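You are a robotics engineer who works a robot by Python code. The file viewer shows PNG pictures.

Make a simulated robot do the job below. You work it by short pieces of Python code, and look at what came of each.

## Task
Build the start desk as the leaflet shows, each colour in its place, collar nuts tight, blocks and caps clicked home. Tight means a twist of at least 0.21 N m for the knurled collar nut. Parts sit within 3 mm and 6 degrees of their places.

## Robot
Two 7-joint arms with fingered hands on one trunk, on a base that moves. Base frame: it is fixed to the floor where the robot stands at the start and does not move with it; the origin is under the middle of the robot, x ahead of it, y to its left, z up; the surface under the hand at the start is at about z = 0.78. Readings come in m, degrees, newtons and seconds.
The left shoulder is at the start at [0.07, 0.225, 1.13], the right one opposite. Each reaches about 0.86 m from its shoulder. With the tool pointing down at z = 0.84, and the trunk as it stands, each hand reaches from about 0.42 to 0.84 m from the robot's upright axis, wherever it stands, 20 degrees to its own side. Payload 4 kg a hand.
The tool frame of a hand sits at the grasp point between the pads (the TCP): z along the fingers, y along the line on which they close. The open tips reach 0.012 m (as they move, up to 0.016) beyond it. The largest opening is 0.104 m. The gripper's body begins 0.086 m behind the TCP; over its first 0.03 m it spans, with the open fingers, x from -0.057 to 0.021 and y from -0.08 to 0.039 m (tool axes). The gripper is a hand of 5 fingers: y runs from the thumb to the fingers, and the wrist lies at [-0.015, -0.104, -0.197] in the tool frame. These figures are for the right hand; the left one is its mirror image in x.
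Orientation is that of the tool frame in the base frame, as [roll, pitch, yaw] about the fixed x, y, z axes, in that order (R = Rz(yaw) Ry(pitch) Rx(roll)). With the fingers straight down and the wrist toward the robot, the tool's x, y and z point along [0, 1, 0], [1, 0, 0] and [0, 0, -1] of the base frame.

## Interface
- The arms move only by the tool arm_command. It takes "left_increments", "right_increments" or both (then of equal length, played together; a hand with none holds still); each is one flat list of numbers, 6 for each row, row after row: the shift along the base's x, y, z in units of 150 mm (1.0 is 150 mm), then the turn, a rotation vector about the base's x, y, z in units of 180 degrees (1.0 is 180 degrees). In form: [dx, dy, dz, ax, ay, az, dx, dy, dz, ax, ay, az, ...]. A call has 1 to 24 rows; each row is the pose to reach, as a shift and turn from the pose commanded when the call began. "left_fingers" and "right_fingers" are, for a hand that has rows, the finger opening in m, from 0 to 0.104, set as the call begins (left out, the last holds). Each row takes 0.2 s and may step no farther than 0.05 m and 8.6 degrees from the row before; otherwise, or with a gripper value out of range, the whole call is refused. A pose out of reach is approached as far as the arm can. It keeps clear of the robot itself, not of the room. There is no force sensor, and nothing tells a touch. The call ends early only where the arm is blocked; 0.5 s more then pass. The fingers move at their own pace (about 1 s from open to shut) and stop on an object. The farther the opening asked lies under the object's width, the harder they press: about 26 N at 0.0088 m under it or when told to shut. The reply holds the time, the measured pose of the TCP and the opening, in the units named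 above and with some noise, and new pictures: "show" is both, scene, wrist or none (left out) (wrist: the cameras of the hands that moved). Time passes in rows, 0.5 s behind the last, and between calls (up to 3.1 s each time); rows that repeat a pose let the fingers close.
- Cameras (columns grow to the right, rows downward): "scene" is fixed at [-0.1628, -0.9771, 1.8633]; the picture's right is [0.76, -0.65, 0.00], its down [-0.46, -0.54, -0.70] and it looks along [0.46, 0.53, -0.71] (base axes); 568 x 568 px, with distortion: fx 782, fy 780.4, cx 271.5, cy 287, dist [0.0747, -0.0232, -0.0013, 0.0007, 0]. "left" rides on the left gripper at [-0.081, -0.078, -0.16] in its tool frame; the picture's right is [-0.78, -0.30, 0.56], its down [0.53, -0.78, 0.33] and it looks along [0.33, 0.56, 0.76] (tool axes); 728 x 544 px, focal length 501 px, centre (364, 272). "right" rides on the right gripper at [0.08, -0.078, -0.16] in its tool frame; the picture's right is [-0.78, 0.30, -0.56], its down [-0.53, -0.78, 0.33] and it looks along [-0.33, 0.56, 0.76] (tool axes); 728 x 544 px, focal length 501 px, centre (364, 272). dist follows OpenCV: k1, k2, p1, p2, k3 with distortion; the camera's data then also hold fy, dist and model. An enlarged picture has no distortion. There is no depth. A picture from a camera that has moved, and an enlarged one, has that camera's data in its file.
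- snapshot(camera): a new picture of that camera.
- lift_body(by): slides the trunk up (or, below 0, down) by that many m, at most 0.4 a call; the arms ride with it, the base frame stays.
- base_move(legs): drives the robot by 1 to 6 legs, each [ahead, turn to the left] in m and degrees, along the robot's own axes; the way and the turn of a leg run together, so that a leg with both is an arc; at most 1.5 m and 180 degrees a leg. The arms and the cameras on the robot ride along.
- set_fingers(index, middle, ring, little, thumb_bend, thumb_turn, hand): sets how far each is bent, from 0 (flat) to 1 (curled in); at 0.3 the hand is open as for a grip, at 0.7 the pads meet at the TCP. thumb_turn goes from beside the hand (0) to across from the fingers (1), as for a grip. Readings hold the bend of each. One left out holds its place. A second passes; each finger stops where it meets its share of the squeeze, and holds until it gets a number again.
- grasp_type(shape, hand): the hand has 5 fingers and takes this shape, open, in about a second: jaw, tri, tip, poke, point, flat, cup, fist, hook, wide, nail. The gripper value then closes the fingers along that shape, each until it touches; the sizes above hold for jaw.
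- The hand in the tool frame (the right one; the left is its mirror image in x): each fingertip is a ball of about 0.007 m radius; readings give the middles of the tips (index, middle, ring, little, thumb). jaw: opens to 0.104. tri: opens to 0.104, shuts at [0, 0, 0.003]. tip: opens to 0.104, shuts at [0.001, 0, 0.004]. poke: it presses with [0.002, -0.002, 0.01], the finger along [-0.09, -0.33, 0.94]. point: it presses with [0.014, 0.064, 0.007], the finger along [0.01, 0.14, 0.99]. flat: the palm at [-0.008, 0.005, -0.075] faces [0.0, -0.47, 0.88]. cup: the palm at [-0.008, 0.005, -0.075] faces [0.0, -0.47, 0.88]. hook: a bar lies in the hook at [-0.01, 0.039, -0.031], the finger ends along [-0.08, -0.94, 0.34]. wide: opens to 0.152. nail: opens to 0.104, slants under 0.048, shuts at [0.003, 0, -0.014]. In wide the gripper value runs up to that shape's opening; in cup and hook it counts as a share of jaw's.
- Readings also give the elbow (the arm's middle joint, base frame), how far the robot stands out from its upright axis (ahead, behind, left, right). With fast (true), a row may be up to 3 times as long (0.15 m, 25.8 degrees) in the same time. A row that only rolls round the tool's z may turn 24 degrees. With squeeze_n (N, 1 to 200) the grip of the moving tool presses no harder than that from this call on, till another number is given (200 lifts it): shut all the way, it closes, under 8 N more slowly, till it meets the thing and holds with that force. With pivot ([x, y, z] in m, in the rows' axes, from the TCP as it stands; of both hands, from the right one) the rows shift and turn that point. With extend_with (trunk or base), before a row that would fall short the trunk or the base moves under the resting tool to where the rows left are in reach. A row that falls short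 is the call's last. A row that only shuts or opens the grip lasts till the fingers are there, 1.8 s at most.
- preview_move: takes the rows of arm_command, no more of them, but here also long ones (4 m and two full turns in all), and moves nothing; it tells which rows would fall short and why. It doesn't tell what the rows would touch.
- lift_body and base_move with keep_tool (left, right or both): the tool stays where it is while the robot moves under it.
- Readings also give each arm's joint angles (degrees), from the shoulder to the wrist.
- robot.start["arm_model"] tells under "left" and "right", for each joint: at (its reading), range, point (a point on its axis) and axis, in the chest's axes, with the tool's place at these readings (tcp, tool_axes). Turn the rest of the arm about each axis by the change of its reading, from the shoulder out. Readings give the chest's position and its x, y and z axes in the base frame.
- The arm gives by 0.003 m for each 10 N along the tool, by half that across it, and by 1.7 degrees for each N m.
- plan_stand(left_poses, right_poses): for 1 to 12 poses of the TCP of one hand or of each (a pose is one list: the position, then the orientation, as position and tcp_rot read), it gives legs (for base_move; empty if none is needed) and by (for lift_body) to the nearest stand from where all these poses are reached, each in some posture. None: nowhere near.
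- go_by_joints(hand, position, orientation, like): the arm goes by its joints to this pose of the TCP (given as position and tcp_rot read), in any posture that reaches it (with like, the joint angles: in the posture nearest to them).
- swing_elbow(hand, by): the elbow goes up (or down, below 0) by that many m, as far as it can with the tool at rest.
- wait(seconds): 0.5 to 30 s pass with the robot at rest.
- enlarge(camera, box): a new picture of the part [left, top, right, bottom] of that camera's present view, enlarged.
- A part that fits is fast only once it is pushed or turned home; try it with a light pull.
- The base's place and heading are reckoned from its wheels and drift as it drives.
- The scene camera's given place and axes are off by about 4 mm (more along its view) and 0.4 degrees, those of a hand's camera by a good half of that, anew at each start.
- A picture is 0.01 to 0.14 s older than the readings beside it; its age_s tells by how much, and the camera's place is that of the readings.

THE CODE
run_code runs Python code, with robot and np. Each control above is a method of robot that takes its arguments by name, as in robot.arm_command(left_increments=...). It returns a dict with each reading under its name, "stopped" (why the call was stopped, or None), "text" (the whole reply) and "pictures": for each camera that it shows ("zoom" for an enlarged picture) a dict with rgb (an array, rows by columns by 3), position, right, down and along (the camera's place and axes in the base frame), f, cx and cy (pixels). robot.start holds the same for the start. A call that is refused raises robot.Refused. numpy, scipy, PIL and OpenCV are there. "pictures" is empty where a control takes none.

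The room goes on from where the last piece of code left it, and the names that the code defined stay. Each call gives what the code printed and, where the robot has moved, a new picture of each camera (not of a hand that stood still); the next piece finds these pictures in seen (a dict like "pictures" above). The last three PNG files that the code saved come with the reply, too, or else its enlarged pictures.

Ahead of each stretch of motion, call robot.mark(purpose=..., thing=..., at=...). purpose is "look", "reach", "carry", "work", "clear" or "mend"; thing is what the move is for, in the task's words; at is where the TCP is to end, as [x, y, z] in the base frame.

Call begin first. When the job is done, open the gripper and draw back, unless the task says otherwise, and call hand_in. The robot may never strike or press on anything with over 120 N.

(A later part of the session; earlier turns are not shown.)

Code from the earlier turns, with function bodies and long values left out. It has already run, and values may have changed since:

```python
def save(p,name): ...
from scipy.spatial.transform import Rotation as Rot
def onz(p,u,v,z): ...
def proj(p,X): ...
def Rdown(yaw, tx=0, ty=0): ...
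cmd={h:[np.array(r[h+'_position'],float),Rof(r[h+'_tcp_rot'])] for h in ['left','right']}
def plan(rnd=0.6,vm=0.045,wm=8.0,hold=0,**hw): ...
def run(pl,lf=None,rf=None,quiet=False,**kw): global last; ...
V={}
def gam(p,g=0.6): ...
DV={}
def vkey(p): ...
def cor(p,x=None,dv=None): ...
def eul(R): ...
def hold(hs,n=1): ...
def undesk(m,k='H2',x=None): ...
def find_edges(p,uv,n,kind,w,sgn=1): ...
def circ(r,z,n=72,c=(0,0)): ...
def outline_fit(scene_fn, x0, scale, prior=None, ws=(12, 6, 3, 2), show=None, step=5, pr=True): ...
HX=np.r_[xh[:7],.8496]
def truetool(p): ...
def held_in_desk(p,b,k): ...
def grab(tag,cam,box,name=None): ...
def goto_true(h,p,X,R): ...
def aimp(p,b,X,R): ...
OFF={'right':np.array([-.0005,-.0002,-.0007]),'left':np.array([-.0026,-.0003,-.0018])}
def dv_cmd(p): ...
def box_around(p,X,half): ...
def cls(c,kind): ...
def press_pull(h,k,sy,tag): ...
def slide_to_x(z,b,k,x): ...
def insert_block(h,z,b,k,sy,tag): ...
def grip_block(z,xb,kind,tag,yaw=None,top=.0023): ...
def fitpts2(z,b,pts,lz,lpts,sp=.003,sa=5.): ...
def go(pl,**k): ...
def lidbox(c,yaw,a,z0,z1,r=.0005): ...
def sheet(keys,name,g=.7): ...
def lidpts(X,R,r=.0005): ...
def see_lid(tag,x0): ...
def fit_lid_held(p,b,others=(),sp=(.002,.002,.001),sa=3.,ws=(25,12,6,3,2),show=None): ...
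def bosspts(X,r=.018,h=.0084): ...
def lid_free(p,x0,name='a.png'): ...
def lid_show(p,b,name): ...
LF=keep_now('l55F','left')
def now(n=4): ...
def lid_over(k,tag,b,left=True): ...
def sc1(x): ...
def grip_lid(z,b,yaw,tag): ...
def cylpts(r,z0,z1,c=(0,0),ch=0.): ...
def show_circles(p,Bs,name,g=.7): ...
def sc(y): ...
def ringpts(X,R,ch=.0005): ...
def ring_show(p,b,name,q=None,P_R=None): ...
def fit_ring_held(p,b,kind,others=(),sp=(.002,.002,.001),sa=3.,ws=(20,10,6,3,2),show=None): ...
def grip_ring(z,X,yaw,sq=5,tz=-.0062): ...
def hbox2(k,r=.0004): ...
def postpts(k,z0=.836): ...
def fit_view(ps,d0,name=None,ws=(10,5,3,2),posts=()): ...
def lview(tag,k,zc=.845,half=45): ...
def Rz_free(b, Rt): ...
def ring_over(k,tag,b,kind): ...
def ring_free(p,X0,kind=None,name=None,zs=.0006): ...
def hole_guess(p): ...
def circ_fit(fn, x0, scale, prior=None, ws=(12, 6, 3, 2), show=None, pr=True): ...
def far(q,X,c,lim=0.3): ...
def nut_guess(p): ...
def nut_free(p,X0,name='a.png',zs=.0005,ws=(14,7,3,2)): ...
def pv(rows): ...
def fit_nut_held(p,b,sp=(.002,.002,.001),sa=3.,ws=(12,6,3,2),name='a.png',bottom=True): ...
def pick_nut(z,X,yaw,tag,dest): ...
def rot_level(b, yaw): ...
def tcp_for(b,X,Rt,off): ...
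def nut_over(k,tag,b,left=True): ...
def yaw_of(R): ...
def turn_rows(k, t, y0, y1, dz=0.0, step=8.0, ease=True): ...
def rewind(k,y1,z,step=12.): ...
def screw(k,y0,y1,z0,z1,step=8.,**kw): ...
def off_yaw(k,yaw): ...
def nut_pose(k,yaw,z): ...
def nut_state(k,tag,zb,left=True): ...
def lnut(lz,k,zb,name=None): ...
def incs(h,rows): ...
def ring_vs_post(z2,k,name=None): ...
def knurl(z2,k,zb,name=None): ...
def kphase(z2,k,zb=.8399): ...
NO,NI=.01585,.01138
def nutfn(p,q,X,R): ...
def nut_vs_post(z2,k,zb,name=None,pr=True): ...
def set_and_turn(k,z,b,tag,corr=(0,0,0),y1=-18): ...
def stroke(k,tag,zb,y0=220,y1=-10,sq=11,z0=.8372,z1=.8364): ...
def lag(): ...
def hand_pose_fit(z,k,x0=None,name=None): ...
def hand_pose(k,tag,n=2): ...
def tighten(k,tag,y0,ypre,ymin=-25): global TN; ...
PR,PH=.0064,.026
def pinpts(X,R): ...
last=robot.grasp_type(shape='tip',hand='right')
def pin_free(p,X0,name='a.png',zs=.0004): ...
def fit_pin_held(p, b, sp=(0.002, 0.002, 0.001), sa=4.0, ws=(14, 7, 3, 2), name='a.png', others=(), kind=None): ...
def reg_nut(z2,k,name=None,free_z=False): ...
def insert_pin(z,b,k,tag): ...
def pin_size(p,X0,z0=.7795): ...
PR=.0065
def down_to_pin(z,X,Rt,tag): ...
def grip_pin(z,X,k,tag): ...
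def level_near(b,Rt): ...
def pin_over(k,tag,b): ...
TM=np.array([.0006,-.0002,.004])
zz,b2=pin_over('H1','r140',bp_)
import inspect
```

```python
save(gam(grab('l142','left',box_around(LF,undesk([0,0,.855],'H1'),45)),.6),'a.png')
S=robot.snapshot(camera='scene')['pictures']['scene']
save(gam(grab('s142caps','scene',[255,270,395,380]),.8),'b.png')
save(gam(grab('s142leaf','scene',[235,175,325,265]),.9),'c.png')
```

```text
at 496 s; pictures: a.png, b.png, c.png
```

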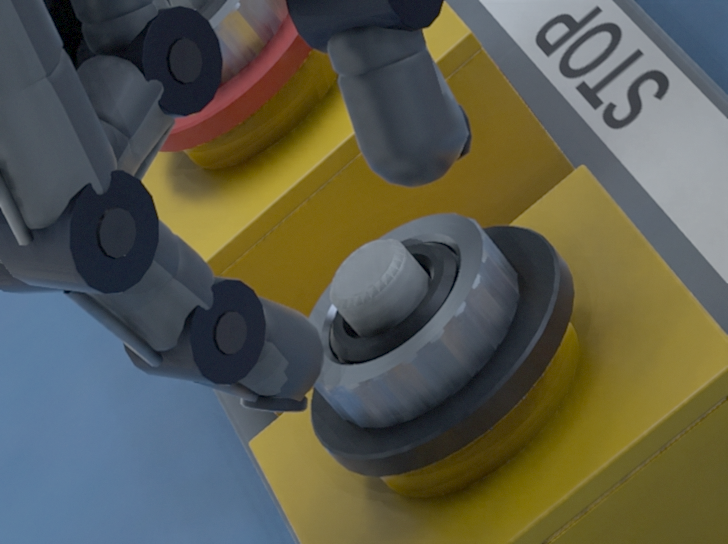

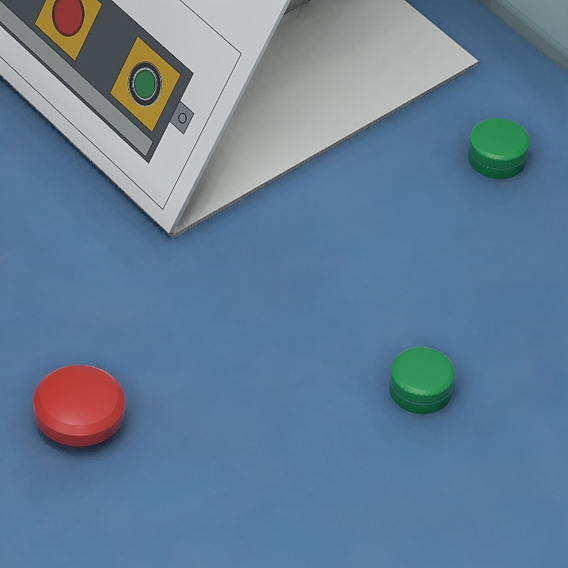

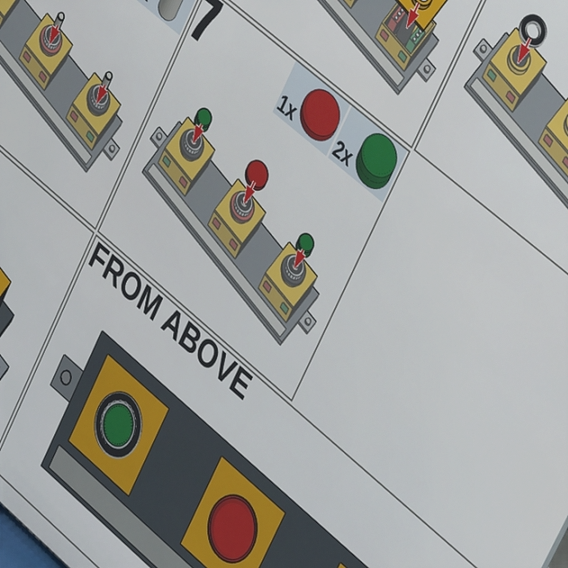

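```python
print([k for k in V if 'cap' in k.lower()])
sheet(['r106cap','r115cap','r65gcap2','r115gcap2'],'a.png')
for n,X in dict(s_g1=[0.676,-0.314,.786],s_g2=[0.545,-0.391,.786],s_r=[0.42,-0.31,.79]).items():
    u=proj(cor(S),np.array([X]))[0];print(u)
    grab(n,'scene',[u[0]-24,u[1]-24,u[0]+24,u[1]+24])
sheet(['s_g1','s_g2','s_r','r71gcap1'],'b.png')
```

```text
['s_capR', 's_gcap1', 's_gcap2', 'r22cap', 'r31cap', 'r43cap', 'r65gcap2', 'r71gcap1', 'r106cap', 'r115cap', 'r115gcap2', 's142caps']
Traceback (most recent call last):
  File "code229", line 4, in <module>
    u=proj(cor(S),np.array([X]))[0];print(u)
           ~~~^^^
  File "code24", line 6, in cor
    x=CAL[p['cam']] if x is None else x
          ~^^^^^^^
KeyError: 'cam'
at 496 s; pictures: a.png
```

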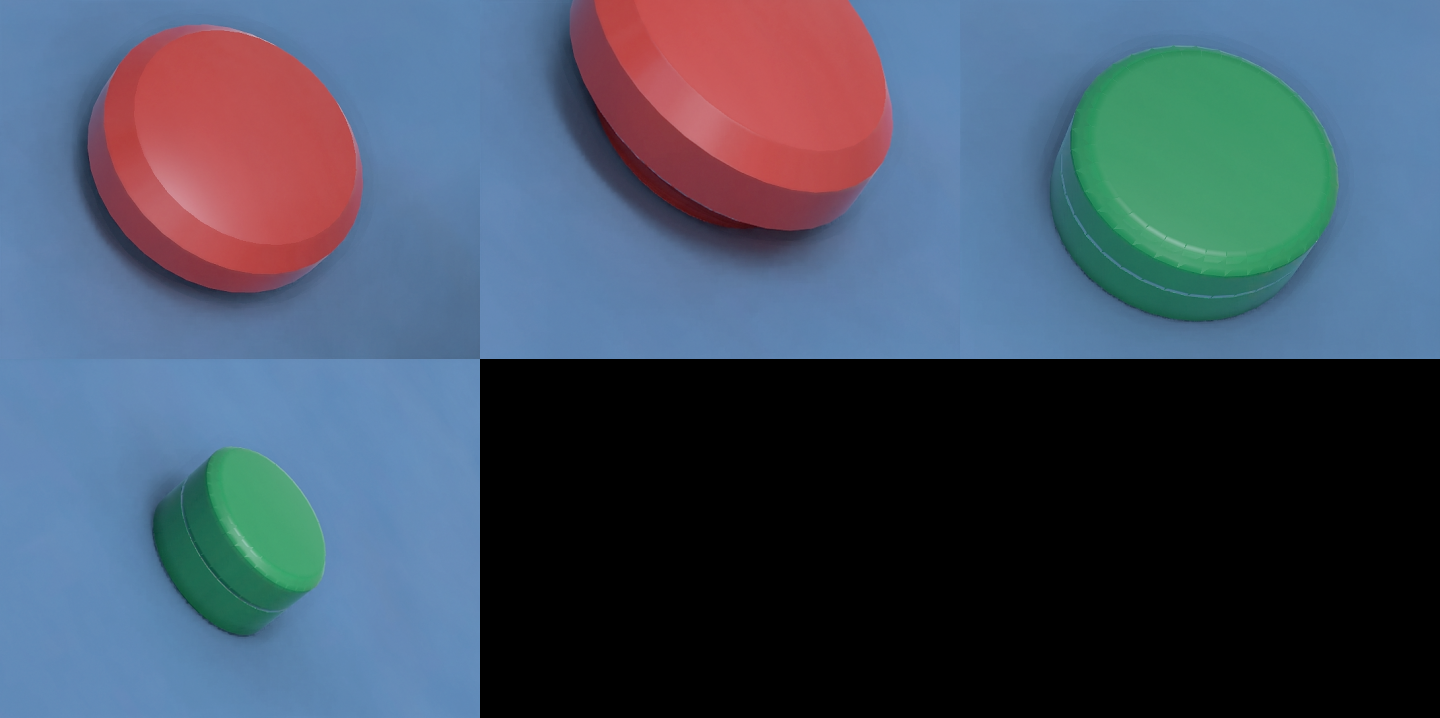

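```python
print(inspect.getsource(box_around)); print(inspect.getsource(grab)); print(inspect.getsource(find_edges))
SF=grab('s143F','scene',[0,0,568,568])
for n,X in dict(s_g1=[0.676,-0.314,.786],s_g2=[0.545,-0.391,.786],s_r=[0.42,-0.31,.79]).items():
    u=proj(cor(SF),np.array([X]))[0];print(u)
    grab(n,'scene',[int(u[0]-24),int(u[1]-24),int(u[0]+24),int(u[1]+24)])
sheet(['s_g1','s_g2','s_r','r71gcap1','r22cap','r31cap','r43cap'],'b.png')
```

```text
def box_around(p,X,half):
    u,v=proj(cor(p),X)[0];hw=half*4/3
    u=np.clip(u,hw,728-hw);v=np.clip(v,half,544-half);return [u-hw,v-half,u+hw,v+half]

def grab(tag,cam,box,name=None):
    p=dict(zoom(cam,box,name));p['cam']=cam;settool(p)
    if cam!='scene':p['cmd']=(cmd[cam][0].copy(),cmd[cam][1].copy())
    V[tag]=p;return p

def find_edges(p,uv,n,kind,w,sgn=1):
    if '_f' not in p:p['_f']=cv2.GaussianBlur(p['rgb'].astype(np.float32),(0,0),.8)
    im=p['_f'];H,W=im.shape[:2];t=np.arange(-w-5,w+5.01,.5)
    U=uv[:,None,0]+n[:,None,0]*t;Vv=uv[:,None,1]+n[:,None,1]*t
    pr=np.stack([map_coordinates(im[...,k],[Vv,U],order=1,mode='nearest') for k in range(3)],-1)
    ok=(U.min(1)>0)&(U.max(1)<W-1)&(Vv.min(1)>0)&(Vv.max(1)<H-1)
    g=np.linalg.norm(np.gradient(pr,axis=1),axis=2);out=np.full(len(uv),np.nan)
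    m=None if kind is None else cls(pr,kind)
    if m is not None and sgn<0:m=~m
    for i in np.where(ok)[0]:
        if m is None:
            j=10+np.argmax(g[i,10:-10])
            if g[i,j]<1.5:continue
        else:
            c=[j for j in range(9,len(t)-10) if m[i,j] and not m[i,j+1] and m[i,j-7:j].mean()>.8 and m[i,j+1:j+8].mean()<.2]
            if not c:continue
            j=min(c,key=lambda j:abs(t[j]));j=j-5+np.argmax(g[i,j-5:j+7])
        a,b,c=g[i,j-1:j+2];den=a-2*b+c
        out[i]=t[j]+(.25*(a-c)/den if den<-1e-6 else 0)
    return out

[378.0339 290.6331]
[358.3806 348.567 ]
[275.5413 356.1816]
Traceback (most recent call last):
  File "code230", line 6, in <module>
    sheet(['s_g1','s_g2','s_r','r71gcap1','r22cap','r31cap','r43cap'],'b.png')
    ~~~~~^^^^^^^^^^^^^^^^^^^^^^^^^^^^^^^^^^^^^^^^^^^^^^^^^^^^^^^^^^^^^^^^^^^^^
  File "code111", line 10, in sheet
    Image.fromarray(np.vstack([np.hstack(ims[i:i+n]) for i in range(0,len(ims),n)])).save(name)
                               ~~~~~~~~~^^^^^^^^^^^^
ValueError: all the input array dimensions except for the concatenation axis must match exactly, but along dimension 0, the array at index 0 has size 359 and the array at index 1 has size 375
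at 496 s; pictures: 1116_zoom.png, 1117_zoom.png, 1118_zoom.png
```

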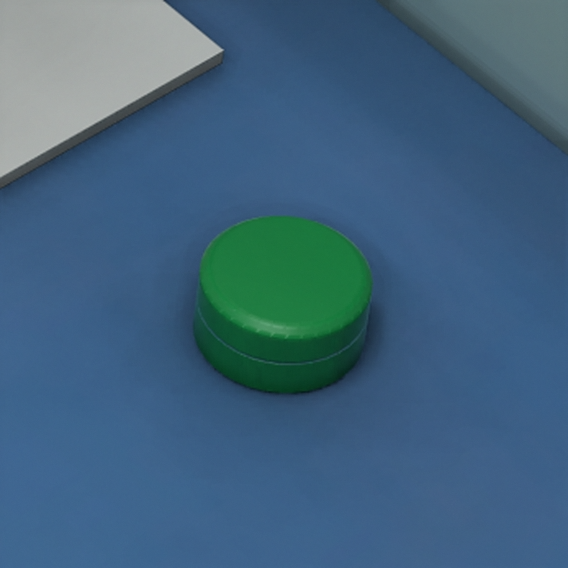

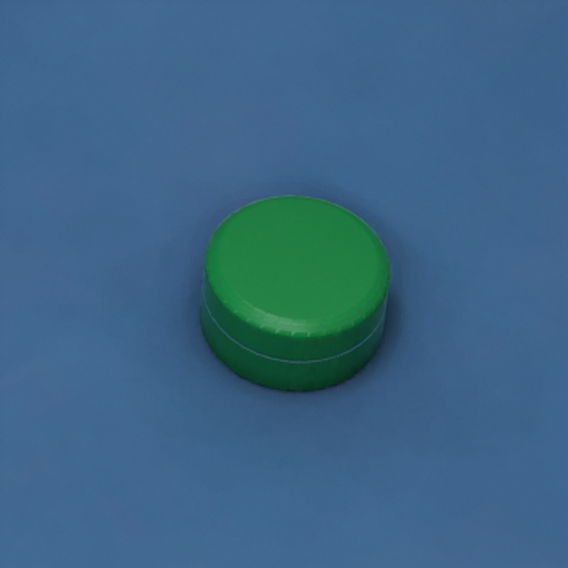

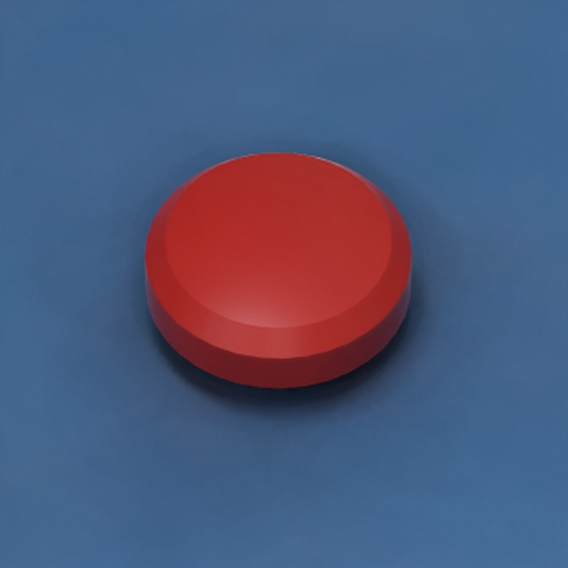

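```python
TZ=.7797
def gpts(r,h,ch=.0015): return np.vstack([circ(r,0),circ(r,h-ch),circ(r-ch*.3,h-ch*.3),circ(r-ch,h)])
def fit_g(keys,X0,show):
    ps=[V[k] for k in keys]
    n=len(ps)
    def sc(x):
        out=[]
        for i,p in enumerate(ps):
            c=np.array([x[2+2*i],x[3+2*i],TZ]);out.append((p,cor(p),gpts(x[0],x[1])+c,0,'green',1))
        return out
    x0=[.014,.013]
    for p in ps:
        # start from the blob's middle
        m=cls(p['rgb'].astype(np.float32),'green');v,u=np.nonzero(m);X=onz(cor(p),u.mean(),v.mean(),TZ+.0065);x0+=list(X[:2])
    x,sd=outline_fit(sc,x0,[1e-3]*len(x0),ws=(25,12,6,3,2),show={nm:V[k] for nm,k in show.items()})
    print((x*1000).round(2),(sd*1000).round(2));return x
for ks in (['s_g2'],['r65gcap2'],['r115gcap2'],['s_g1'],['r71gcap1']):
    print(ks,end=' ');fit_g(ks,None,{})
xg=fit_g(['s_g2','r65gcap2','r115gcap2','s_g1','r71gcap1'],None,{'a.png':'r65gcap2','b.png':'r115gcap2','c.png':'r71gcap1'})
```

```text
['s_g2'] edges 77 median |res| px 0.4
[  13.92   13.87  546.43 -393.09] [0.08 0.27 0.11 0.09]
['r65gcap2'] edges 105 median |res| px 0.49
[  13.86   13.78  543.32 -393.46] [0.04 0.17 0.06 0.02]
['r115gcap2'] edges 49 median |res| px 0.59
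[  13.79   14.01  543.51 -390.45] [0.07 0.17 0.3  0.06]
['s_g1'] edges 81 median |res| px 0.36
[  13.86   14.04  675.7  -316.35] [0.09 0.25 0.12 0.09]
['r71gcap1'] edges 77 median |res| px 0.37
[  13.73   13.75  673.48 -316.39] [0.05 0.13 0.07 0.05]
edges 357 median |res| px 0.54
[  13.79   14.11  546.34 -393.17  543.22 -393.46  543.34 -390.48  675.67 -316.38  673.51 -316.36] [0.03 0.09 0.07 0.06 0.04 0.03 0.17 0.06 0.07 0.07 0.06 0.05]
at 496 s; pictures: a.png, b.png, c.png
```

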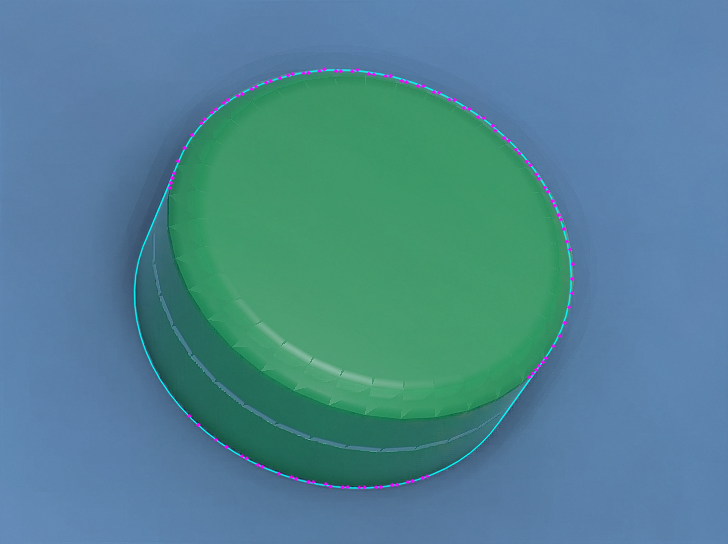

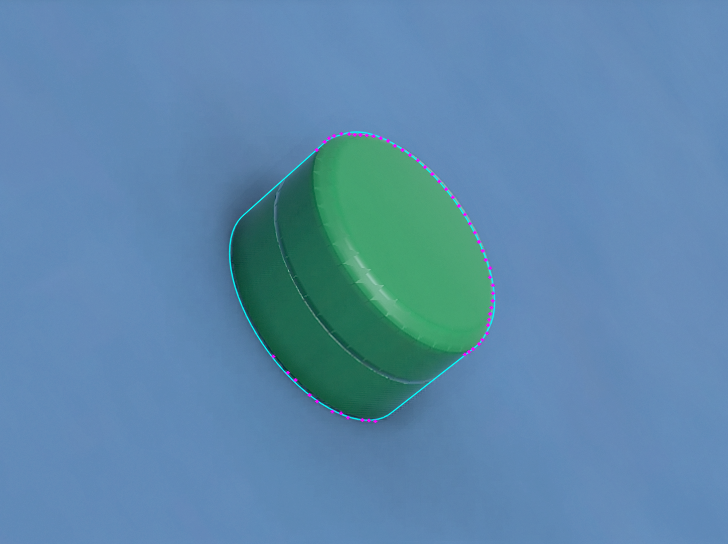

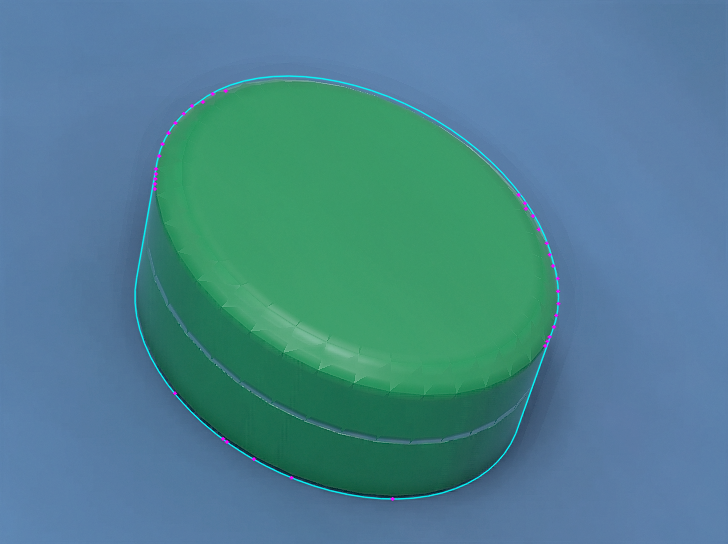

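```python
def rpts(r,z0,z1,rt,zt): return np.vstack([circ(r,z0),circ(r,z1),circ(rt,zt)])
ps=[V[k] for k in ['r106cap','r115cap','s_r']]
def fn(x):
    out=[]
    for i,p in enumerate(ps):
        c=np.array([x[5+2*i],x[6+2*i],TZ]);q=cor(p)
        d=q['position'][:2]-c[:2];d/=np.linalg.norm(d);a=np.arange(72)*2*np.pi/72;near=(np.cos(a)*d[0]+np.sin(a)*d[1])
        out+= [(p,q,circ(x[0],x[1])+c,near>.5,None,1),(p,q,circ(x[0],x[2])+c,near>-.1,None,1),(p,q,circ(x[3],x[4])+c,near>0,None,1)]
    return out
def sc(x):
    return [(p,cor(p),rpts(*x[:5])+[x[5+2*i],x[6+2*i],TZ],0,'red',1) for i,p in enumerate(ps)]
x0=np.r_[.02,.007,.014,.0168,.018,[.4175,-.3135]*3]
x0[5:]=[0.4175,-0.3135]*3
for i,p in enumerate(ps):
    m=cls(p['rgb'].astype(np.float32),'red');v,u=np.nonzero(m);print(onz(cor(p),u.mean(),v.mean(),TZ+.012))
    if i!=1:x0[5+2*i:7+2*i]=onz(cor(p),u.mean(),v.mean(),TZ+.012)[:2]
x0[7:9]=x0[5:7]
pr0=x0[:5].copy()
x,sd=outline_fit(sc,x0,[1e-3]*11,prior=lambda x:(x[:5]-pr0)/.002*.6,ws=(40,25,12,6,3),show={'a.png':ps[0],'b.png':ps[1],'c.png':ps[2]})
print((x*1000).round(2),(sd*1000).round(2))
x,sd=circ_fit(fn,x,[1e-3]*11,prior=lambda x:[(x[1]-.007)/.0005*.6],ws=(12,6,3,2),show={'a.png':ps[0],'b.png':ps[1],'c.png':ps[2]})
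print((x*1000).round(2),(sd*1000).round(2));xr=x
```

```text
[ 0.4181 -0.3067  0.7917]
[ 0.4143 -0.3103  0.7917]
[ 0.42   -0.3082  0.7917]
edges 273 median |res| px 0.17
[  19.94    6.05   13.14   16.93   16.64  420.78 -306.09  420.62 -305.14  421.51 -306.52] [0.04 0.33 0.33 0.25 0.39 0.22 0.09 0.38 0.17 0.18 0.21]
edges 276 median |res| px 0.23
[  19.88    6.7    13.7    16.91   17.2   420.36 -306.26  419.87 -305.47  421.13 -306.95] [0.05 0.42 0.4  0.05 0.4  0.28 0.11 0.49 0.22 0.25 0.29]
at 496 s; pictures: a.png, b.png, c.png
```

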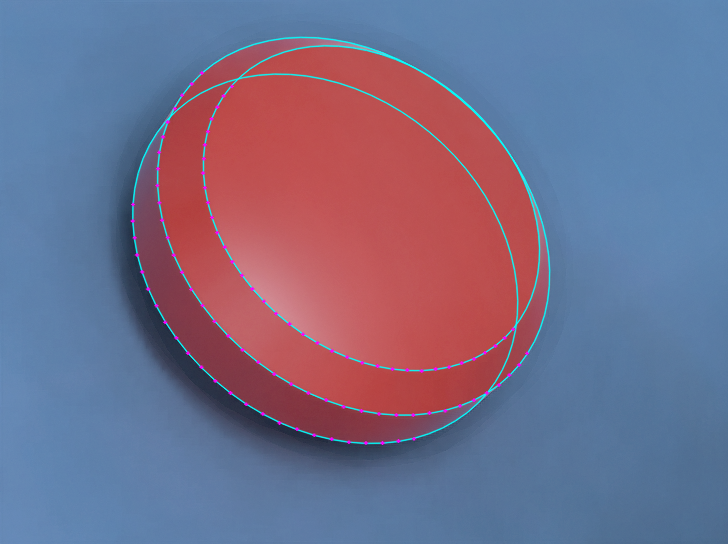

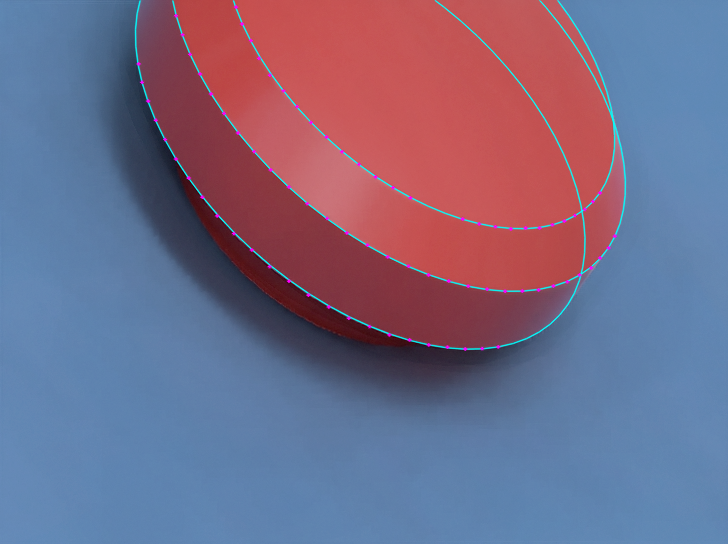

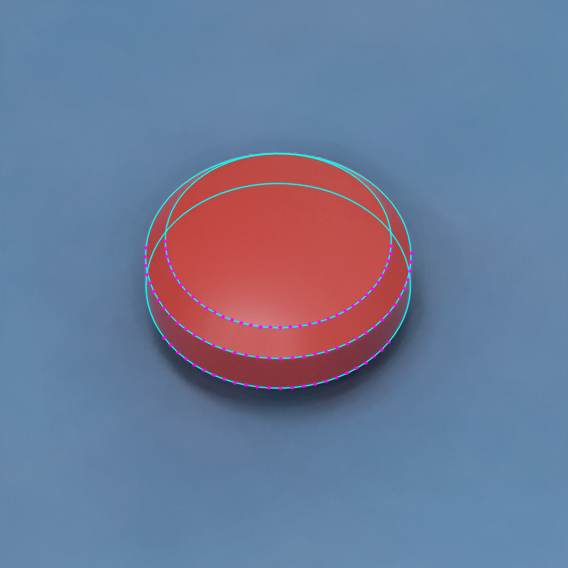

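```python
import linecache,re
ks=sorted([k for k in linecache.cache if re.fullmatch(r'code\d+',k)],key=lambda k:int(k[4:]))
print(len(ks))
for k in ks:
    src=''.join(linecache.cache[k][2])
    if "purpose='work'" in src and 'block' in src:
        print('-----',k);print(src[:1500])
save(gam(grab('s144leaf','scene',[185,165,250,240]),.9),'c.png')
```

```text
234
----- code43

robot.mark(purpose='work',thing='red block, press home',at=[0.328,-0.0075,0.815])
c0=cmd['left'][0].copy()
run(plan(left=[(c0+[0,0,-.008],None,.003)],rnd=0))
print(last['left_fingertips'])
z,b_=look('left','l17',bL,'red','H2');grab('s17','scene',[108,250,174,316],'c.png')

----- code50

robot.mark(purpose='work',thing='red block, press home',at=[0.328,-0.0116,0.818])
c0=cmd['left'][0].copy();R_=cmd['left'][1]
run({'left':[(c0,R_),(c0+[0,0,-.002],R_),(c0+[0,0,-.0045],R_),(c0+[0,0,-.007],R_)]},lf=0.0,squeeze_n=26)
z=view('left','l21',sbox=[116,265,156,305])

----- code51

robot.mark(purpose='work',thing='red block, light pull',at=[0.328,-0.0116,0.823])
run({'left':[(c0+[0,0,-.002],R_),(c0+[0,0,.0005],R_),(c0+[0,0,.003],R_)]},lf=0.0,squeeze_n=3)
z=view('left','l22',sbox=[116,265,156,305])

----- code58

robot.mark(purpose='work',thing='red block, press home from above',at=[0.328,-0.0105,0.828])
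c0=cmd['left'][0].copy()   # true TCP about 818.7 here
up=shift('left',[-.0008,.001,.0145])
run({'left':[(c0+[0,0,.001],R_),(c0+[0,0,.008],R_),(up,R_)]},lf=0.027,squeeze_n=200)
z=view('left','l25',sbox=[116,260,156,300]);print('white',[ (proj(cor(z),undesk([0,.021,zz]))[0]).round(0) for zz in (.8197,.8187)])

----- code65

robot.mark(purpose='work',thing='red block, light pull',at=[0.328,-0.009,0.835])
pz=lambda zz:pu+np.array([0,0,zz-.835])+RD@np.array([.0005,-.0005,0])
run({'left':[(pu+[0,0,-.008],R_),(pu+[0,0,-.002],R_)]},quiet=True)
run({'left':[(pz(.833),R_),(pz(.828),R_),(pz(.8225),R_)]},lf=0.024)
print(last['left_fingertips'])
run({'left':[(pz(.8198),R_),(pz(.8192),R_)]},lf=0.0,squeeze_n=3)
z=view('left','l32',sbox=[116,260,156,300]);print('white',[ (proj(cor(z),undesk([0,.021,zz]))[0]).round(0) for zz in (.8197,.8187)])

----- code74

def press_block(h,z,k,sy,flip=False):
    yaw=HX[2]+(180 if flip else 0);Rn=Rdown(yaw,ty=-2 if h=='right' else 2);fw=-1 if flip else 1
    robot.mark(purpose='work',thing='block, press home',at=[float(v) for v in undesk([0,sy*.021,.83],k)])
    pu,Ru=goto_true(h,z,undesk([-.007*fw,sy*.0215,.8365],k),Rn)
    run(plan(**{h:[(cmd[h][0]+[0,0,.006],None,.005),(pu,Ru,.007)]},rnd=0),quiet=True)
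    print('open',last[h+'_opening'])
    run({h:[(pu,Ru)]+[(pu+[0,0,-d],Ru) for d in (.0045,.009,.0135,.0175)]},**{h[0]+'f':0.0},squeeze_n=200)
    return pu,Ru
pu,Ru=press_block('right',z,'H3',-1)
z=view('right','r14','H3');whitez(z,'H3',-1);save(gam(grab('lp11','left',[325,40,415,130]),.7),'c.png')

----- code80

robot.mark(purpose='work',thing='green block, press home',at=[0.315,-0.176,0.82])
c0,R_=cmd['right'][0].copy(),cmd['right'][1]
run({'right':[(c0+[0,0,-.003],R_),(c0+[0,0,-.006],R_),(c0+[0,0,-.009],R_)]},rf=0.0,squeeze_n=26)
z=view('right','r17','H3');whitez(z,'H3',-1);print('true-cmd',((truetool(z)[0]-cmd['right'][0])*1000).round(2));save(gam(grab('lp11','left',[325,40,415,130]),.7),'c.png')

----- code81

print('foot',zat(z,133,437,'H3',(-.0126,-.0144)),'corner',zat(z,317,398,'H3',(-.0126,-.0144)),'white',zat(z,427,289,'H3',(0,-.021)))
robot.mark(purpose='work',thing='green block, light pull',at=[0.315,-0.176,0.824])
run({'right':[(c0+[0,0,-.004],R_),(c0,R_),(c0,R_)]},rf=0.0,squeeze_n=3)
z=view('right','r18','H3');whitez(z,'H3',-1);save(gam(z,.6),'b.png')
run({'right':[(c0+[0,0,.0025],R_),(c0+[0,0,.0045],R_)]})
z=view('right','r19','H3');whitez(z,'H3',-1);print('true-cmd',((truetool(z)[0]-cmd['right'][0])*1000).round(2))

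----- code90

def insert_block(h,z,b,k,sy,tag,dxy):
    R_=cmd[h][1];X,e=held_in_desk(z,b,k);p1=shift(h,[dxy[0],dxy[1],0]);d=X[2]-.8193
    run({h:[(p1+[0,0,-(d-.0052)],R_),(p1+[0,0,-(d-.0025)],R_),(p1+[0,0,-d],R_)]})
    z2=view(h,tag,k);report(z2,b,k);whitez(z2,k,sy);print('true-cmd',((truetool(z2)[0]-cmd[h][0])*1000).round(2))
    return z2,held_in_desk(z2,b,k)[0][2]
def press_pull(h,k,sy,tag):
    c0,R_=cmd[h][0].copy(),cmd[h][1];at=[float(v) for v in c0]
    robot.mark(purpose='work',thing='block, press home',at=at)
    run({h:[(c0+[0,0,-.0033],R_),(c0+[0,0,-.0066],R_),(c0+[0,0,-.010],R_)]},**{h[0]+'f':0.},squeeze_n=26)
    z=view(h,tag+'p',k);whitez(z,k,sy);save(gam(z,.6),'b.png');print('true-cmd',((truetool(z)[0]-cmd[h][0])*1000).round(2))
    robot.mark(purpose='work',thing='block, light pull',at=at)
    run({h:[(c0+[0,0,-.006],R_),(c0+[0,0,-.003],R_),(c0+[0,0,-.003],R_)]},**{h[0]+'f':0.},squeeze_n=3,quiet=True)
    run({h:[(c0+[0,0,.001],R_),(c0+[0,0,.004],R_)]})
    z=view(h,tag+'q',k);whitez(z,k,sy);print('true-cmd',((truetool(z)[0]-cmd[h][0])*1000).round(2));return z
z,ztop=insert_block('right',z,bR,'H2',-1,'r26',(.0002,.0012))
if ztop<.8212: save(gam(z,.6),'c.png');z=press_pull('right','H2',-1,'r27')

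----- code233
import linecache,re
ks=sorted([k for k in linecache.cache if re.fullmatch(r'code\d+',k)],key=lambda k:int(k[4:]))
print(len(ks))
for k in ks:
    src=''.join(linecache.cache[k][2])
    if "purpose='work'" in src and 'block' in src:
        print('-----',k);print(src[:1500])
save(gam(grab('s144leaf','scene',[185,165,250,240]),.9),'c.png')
at 496 s; pictures: c.png
```

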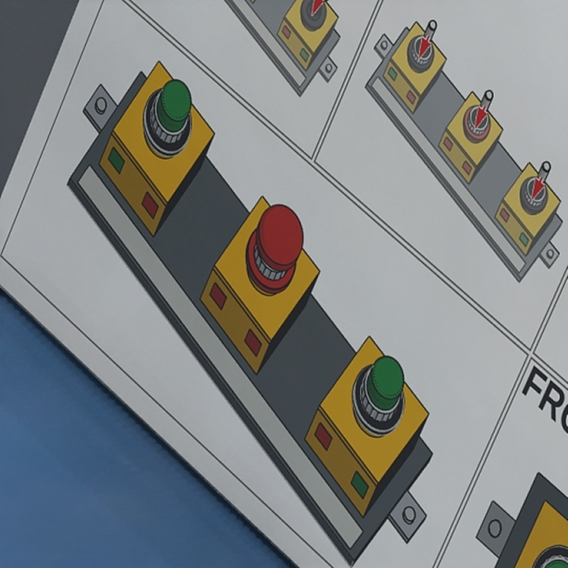

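```python
print(PH,PR,NO,HX,TM)
z=grab('r144','right',[150,220,560,530]);DV[vkey(z)]=dv_cmd(z)
z2=grab('r144z','right',[270,310,410,415]);DV[vkey(z2)]=dv_cmd(z2)
x=fit_view([z],dv_cmd(z),'d.png',ws=(16,8,4,2));DV[vkey(z2)]=dv_cmd(z2)+x;reg_nut(z2,'H1','a.png')
lz=lview('l144','H1',.855)
def pin_fit(k,ps,show):
    def fn(x):
        out=[]
        for p in ps:
            q=cor(p);c=undesk([x[0],x[1],0],k);d=q['position'][:2]-c[:2];d/=np.linalg.norm(d);a=np.arange(72)*2*np.pi/72;near=(np.cos(a)*d[0]+np.sin(a)*d[1])
            out+=[(p,q,circ(PR-.0005,x[2]-.0005)+c,near<-.05,None,1),(p,q,circ(PR,x[2]-.003)+c,abs(near)<.13,None,1)]
        return out
    x,sd=circ_fit(fn,[0,0,.857],[1e-3]*3,prior=lambda x:(x-[0,0,.857])/[.0006,.0006,.001]*.6,ws=(14,8,4,2),show=show);print('pin top in desk mm',(x*1000).round(2),(sd*1000).round(2));return x
xp=pin_fit('H1',[z2,lz],{'b.png':z2,'c.png':lz})
```

```text
0.026 0.0065 0.01585 [ 0.326  -0.0316 -3.7771  0.125   0.034   0.8223  0.7871  0.8496] [ 0.0006 -0.0002  0.004 ]
edges 167 median |res| px 0.17
view mm [-0.97 -0.04  0.83] [-0.03  0.02  0.13] +- [0.3  0.17 0.2 ]
edges 94 median |res| px 0.72
registered by [ 0.35 -0.45 -0.01]
edges 263 median |res| px 0.32
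view mm [ 0.49 -0.08  0.36] [0.19 0.15 0.14] +- [0.29 0.43 0.84]
edges 82 median |res| px 0.78
pin top in desk mm [  0.56  -0.26 856.47] [0.06 0.05 0.06]
at 496 s; pictures: a.png, b.png, c.png
```

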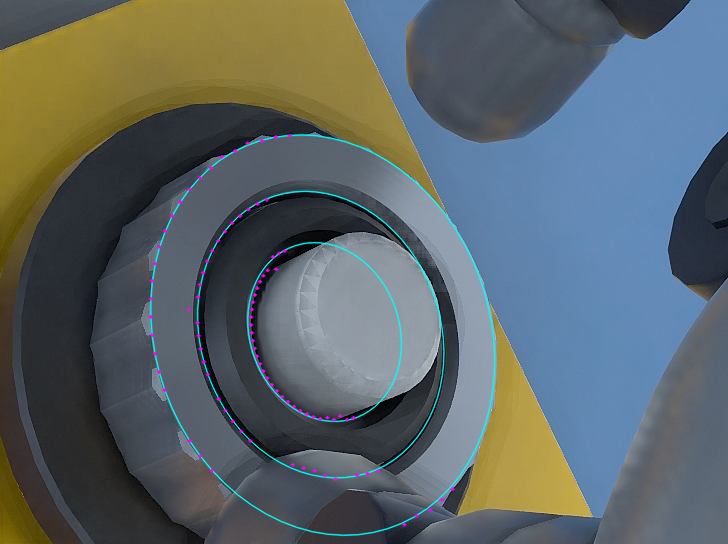

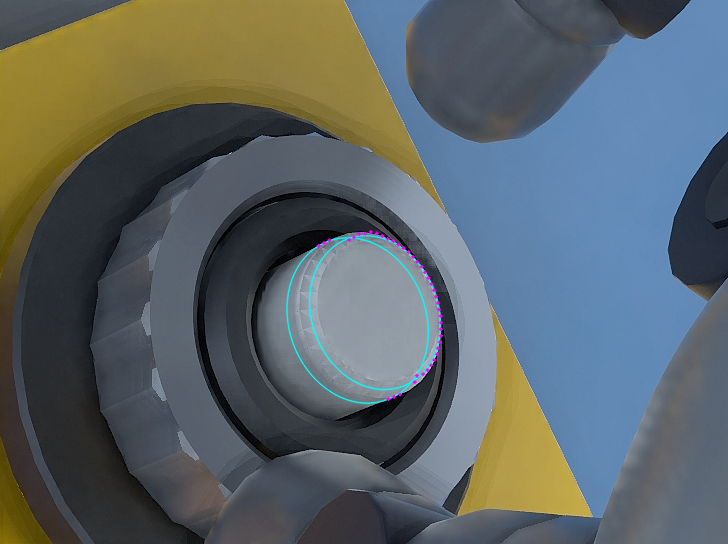

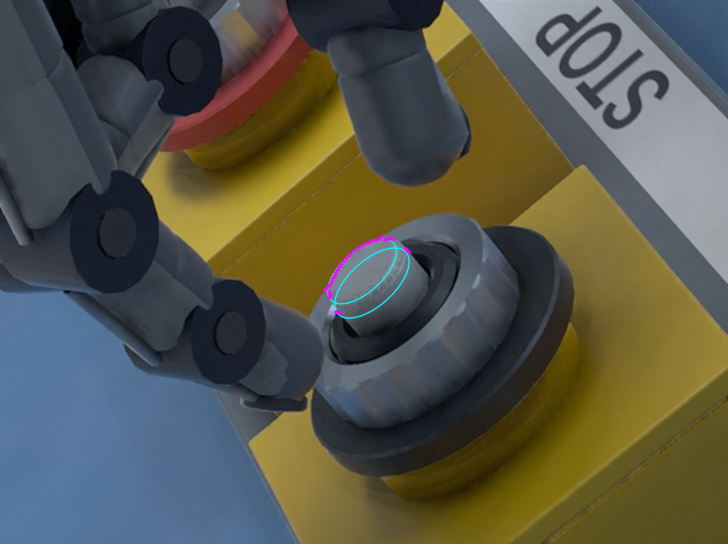

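```python
G2=np.array([.5433,-.392,TZ]);G1=np.array([.6735,-.3164,TZ]);RC=np.array([.4204,-.3062,TZ]);GR,GH=.0139,.014
c,R=cmd['right']
for yw in (35,25,15):
    Rg=Rdown(yw)
    pl=plan(right=[(c+[0,0,.035],None,.015),(np.array([.36,-.10,.915]),None),(np.array([.44,-.29,.895]),Rg),(G2+[-.006,.005,.062],Rg),(G2+[0,0,.045],Rg,.015)])
    print(yw,len(pl['right']),pv(pl['right'])[:300])
for k in ['r65gcap2','r71gcap1','r106cap','r115cap']:print(k,V[k]['cmd'][0],yaw_of(V[k]['cmd'][1]))
```

```text
35 18 every row is in reach
right fingertips at the last pose, as now bent (base frame): [[0.562, -0.379, 0.821], [0.545, -0.402, 0.874], [0.552, -0.417, 0.881], [0.558, -0.426, 0.888], [0.526, -0.405, 0.822]]
25 18 every row is in reach
right fingertips at the last pose, as now bent (base frame): [[0.564, -0.383, 0.821], [0.543, -0.402, 0.874], [0.548, -0.418, 0.881], [0.552, -0.428, 0.888], [0.524, -0.401, 0.822]]
15 18 every row is in reach
right fingertips at the last pose, as now bent (base frame): [[0.565, -0.386, 0.821], [0.541, -0.402, 0.874], [0.544, -0.418, 0.881], [0.545, -0.429, 0.888], [0.523, -0.398, 0.822]]
r65gcap2 [ 0.5048 -0.4817  0.816 ] -5.0
r71gcap1 [ 0.6341 -0.4722  0.8155] 15.000000000000002
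r106cap [ 0.4115 -0.3833  0.7987] 29.999999999999996
r115cap [ 0.3193 -0.4443  0.7987] 19.999999999999996
at 496 s; pictures: scene
```

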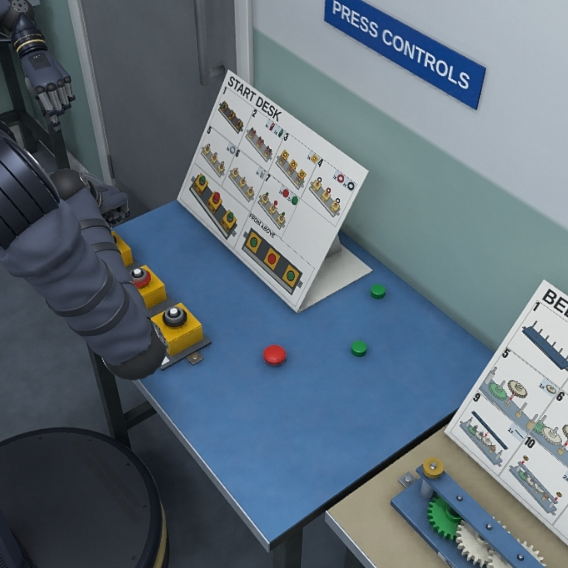

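```python
Rg=Rdown(25)
robot.mark(purpose='reach',thing='green cap',at=[0.543,-0.392,0.794])
pl=plan(right=[(c+[0,0,.035],None,.015),(np.array([.36,-.10,.915]),None),(np.array([.44,-.29,.895]),Rg),(G2+[-.006,.005,.062],Rg),(G2+[0,0,.040],Rg,.015)])
go(pl,rf=.042);print(np.array(last['right_fingertips'])[[0,4]])
def cap_model(kind):
    return gpts(GR,GH) if kind=='green' else np.vstack([circ(.0199,.0069),circ(.0199,.0139),circ(.0169,.0174)])
RF=grab('r145F','right',[0,0,728,544])
def cap_on_table(tag,X,kind,half=62,ws=(40,20,10,5,3,2)):
    F=grab(tag+'F','right',[0,0,728,544]);DV[vkey(F)]=dv_cmd(F)
    z=grab(tag,'right',box_around(F,X+[0,0,.008],half));DV[vkey(z)]=dv_cmd(z);M=cap_model(kind)
    x,sd=outline_fit(lambda x:[(z,cor(z),M+x,0,kind,1)],X,[1e-3]*3,prior=lambda x:[(x[2]-TZ)/.0006*.6],ws=ws,show={'a.png':z})
    P,Rt=truetool(z);print('cap',x.round(4),(sd*1000).round(2),'tool',P.round(4),'cap in tool mm',(Rt.T@(x-P)*1000).round(2));return z,x
z,X=cap_on_table('r145',G2,'green')
```

```text
right t 500.2 pos [ 0.5437 -0.3928  0.8202] err mm [ 0.4 -0.8  0.5] rot err [-0.09 -0.04 -0.2 ] open 0.0392 q [28.6, 58.1, -49.0, 77.8, 77.5, -34.4, -20.2] elb [0.1708, -0.498, 1.1318] cz 1.2907
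[[ 0.0005  0.0283  0.0035]
 [-0.0002 -0.0295  0.0025]]
edges 69 median |res| px 0.23
cap [ 0.5453 -0.3916  0.7792] [0.14 0.06 0.27] tool [ 0.5428 -0.3922  0.819 ] cap in tool mm [-0.55  2.53 39.85]
at 500 s; pictures: scene, right, a.png
```

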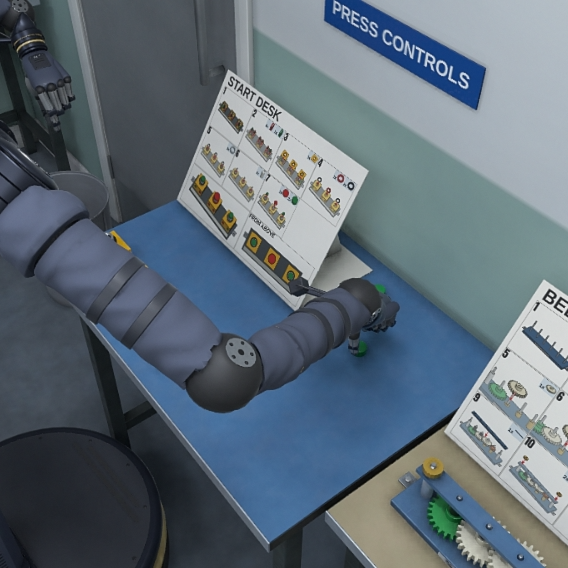

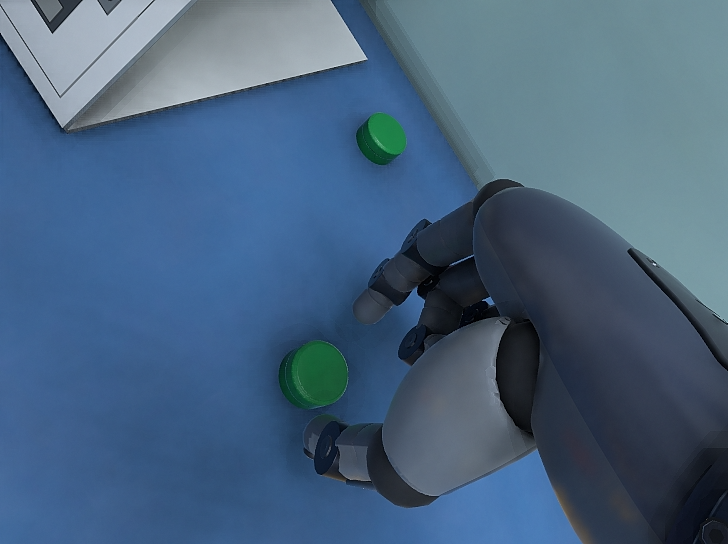

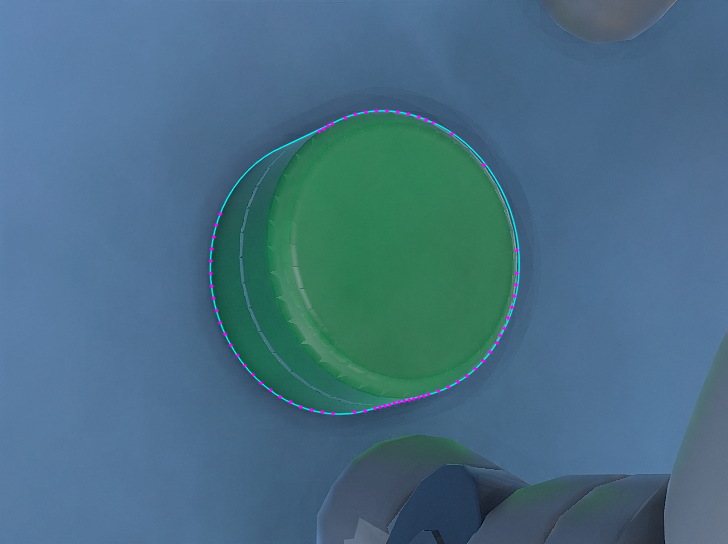

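```python
TMc=np.array([.0003,-.0004,0])
def down_to_cap(z,X,Rt,tag,kind,h=.0143):
    pa,Ra=goto_true('right',z,X+[0,0,h]-Rt@TMc,Rt)
    go(plan(right=[(pa+[0,0,.014],Ra,.009),(pa,Ra,.006)],rnd=.4));print(np.array(last['right_fingertips'])[[0,4]])
    z=grab(tag,'right',[250,285,440,427]);DV[vkey(z)]=dv_cmd(z);M=cap_model(kind)
    x,sd=outline_fit(lambda x:[(z,cor(z),M+x,0,kind,1)],X,[1e-3]*3,prior=lambda x:[(x[2]-X[2])/.0005*.6],ws=(14,8,4,2),show={'a.png':z})
    P,Rt=truetool(z);print('cap',x.round(4),'in tool mm',(Rt.T@(x-P)*1000).round(2));return z,x
z,X=down_to_cap(z,X,Rg,'r146','green')
```

```text
right t 501.5 pos [ 0.5478 -0.3913  0.7934] err mm [ 1.5  0.2 -0.8] rot err [-0.04  0.13 -0.06] open 0.0392 q [28.0, 54.8, -49.2, 72.9, 78.8, -32.6, -24.4] elb [0.1742, -0.4858, 1.1174] cz 1.2907
[[ 0.0005  0.0283  0.0035]
 [-0.0002 -0.0295  0.0025]]
edges 59 median |res| px 0.26
cap [ 0.5462 -0.3922  0.7795] in tool mm [-0.57  0.24 13.94]
at 502 s; pictures: scene, right, a.png
```

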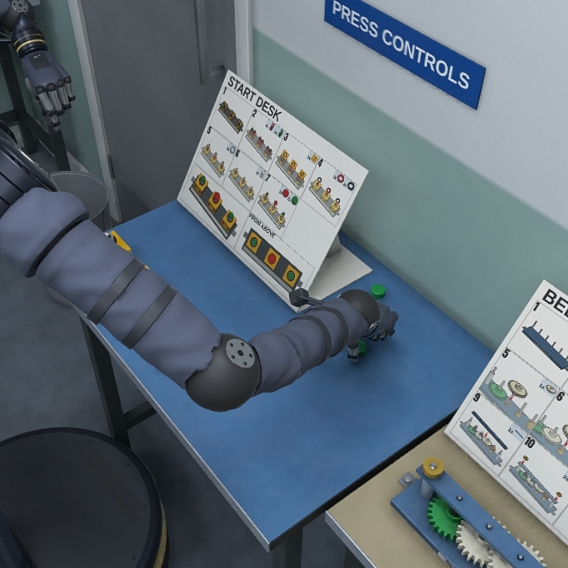

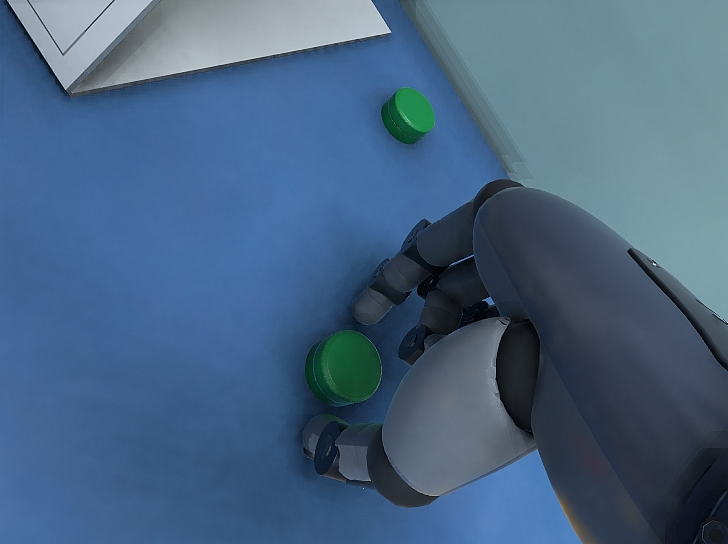

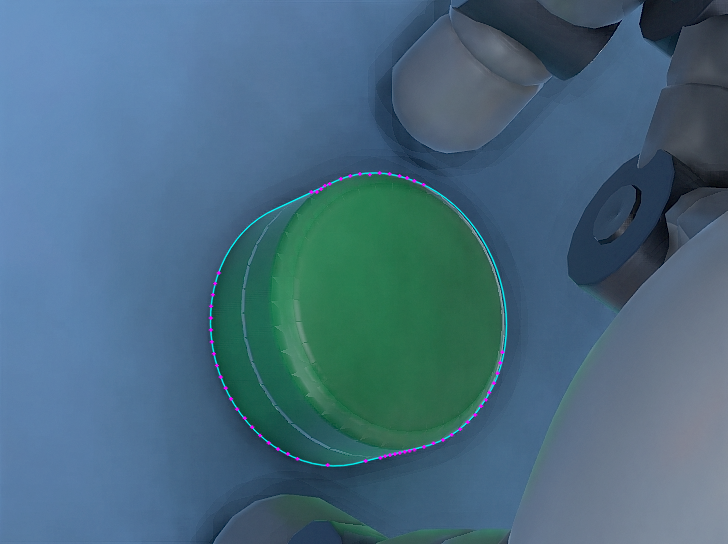

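```python
CBOX=[250,285,440,427]
def fit_cap_held(p,b,kind,sp=(.002,.002,.001),sa=4.,ws=(14,7,3,2),name='a.png',others=(),ek='same',show2=None):
    # origin: the middle of the cap's underside
    P,Rt=truetool(p);M=cap_model(kind);piv=np.array([0,0,.0105])
    def bp(x):
        R=b[1]@Rot.from_rotvec(np.r_[x[3:],0]).as_matrix();return b[0]+x[:3]+b[1]@piv-R@piv,R
    def sc(x):
        t,R=bp(x);B=M@(Rt@R).T+P+Rt@t;return [(pp,cor(pp),B,0,kind if ek=='same' else ek,1) for pp in (p,)+tuple(others)]
    sg=np.array(list(sp)+[np.radians(sa)]*2);sh={name:p}
    if show2:sh[show2]=others[0]
    x,sd=outline_fit(sc,np.zeros(5),sg,prior=lambda x:x/sg*.6,ws=ws,show=sh)
    print('cap shift mm',(x[:3]*1000).round(2),np.degrees(x[3:]).round(2),'+-',(sd[:3]*1000).round(2),np.degrees(sd[3:]).round(2),'at',(bp(x)[0]*1000).round(2),'tilt in world',eul(Rt@bp(x)[1])[:2]);return bp(x)
def grip_cap(z,X,k,tag,kind,sq=12):
    P,Rt=truetool(z);e=Rt.T@(X-P)-TMc;d=Rt@[e[0],e[1],0];c,R=cmd['right']
    b=(Rt.T@(X-P-d),Rt.T)
    run({'right':[(c+d,R)]*2},rf=0.,squeeze_n=sq,quiet=True);print(np.array(last['right_fingertips'])[[0,4]],last['right_opening'])
    robot.mark(purpose='carry',thing=kind+' cap',at=[float(v) for v in undesk([0,0,.864],k).round(3)])
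    c,R=cmd['right'];run({'right':[(c+[0,0,d],R) for d in (.004,.012,.024)]});print(np.array(last['right_fingertips'])[[0,4]])
    z=grab(tag,'right',CBOX);DV[vkey(z)]=dv_cmd(z);return z,fit_cap_held(z,b,kind,sp=(.002,.002,.0007),ws=(20,10,5,3,2))
z,bC=grip_cap(z,X,'H1','r147','green')
```

```text
[[ 0.      0.0197  0.0052]
 [ 0.0001 -0.0194  0.004 ]] 0.021
right t 503.5 pos [ 0.5479 -0.3916  0.8183] err mm [0.7 0.4 0.1] rot err [ 0.    0.04 -0.16] open 0.0239 q [28.7, 57.3, -48.7, 76.9, 77.4, -34.6, -20.8] elb [0.1732, -0.4964, 1.1288] cz 1.2907
[[-0.0006  0.0187  0.004 ]
 [ 0.0002 -0.0172  0.0027]]
edges 66 median |res| px 0.57
cap shift mm [-1.24  1.78  0.21] [0.68 4.18] +- [0.17 0.16 0.4 ] [1.13 1.03] at [-0.51  0.73 14.12] tilt in world [0.7 4.2]
at 503 s; pictures: scene, right, a.png
```

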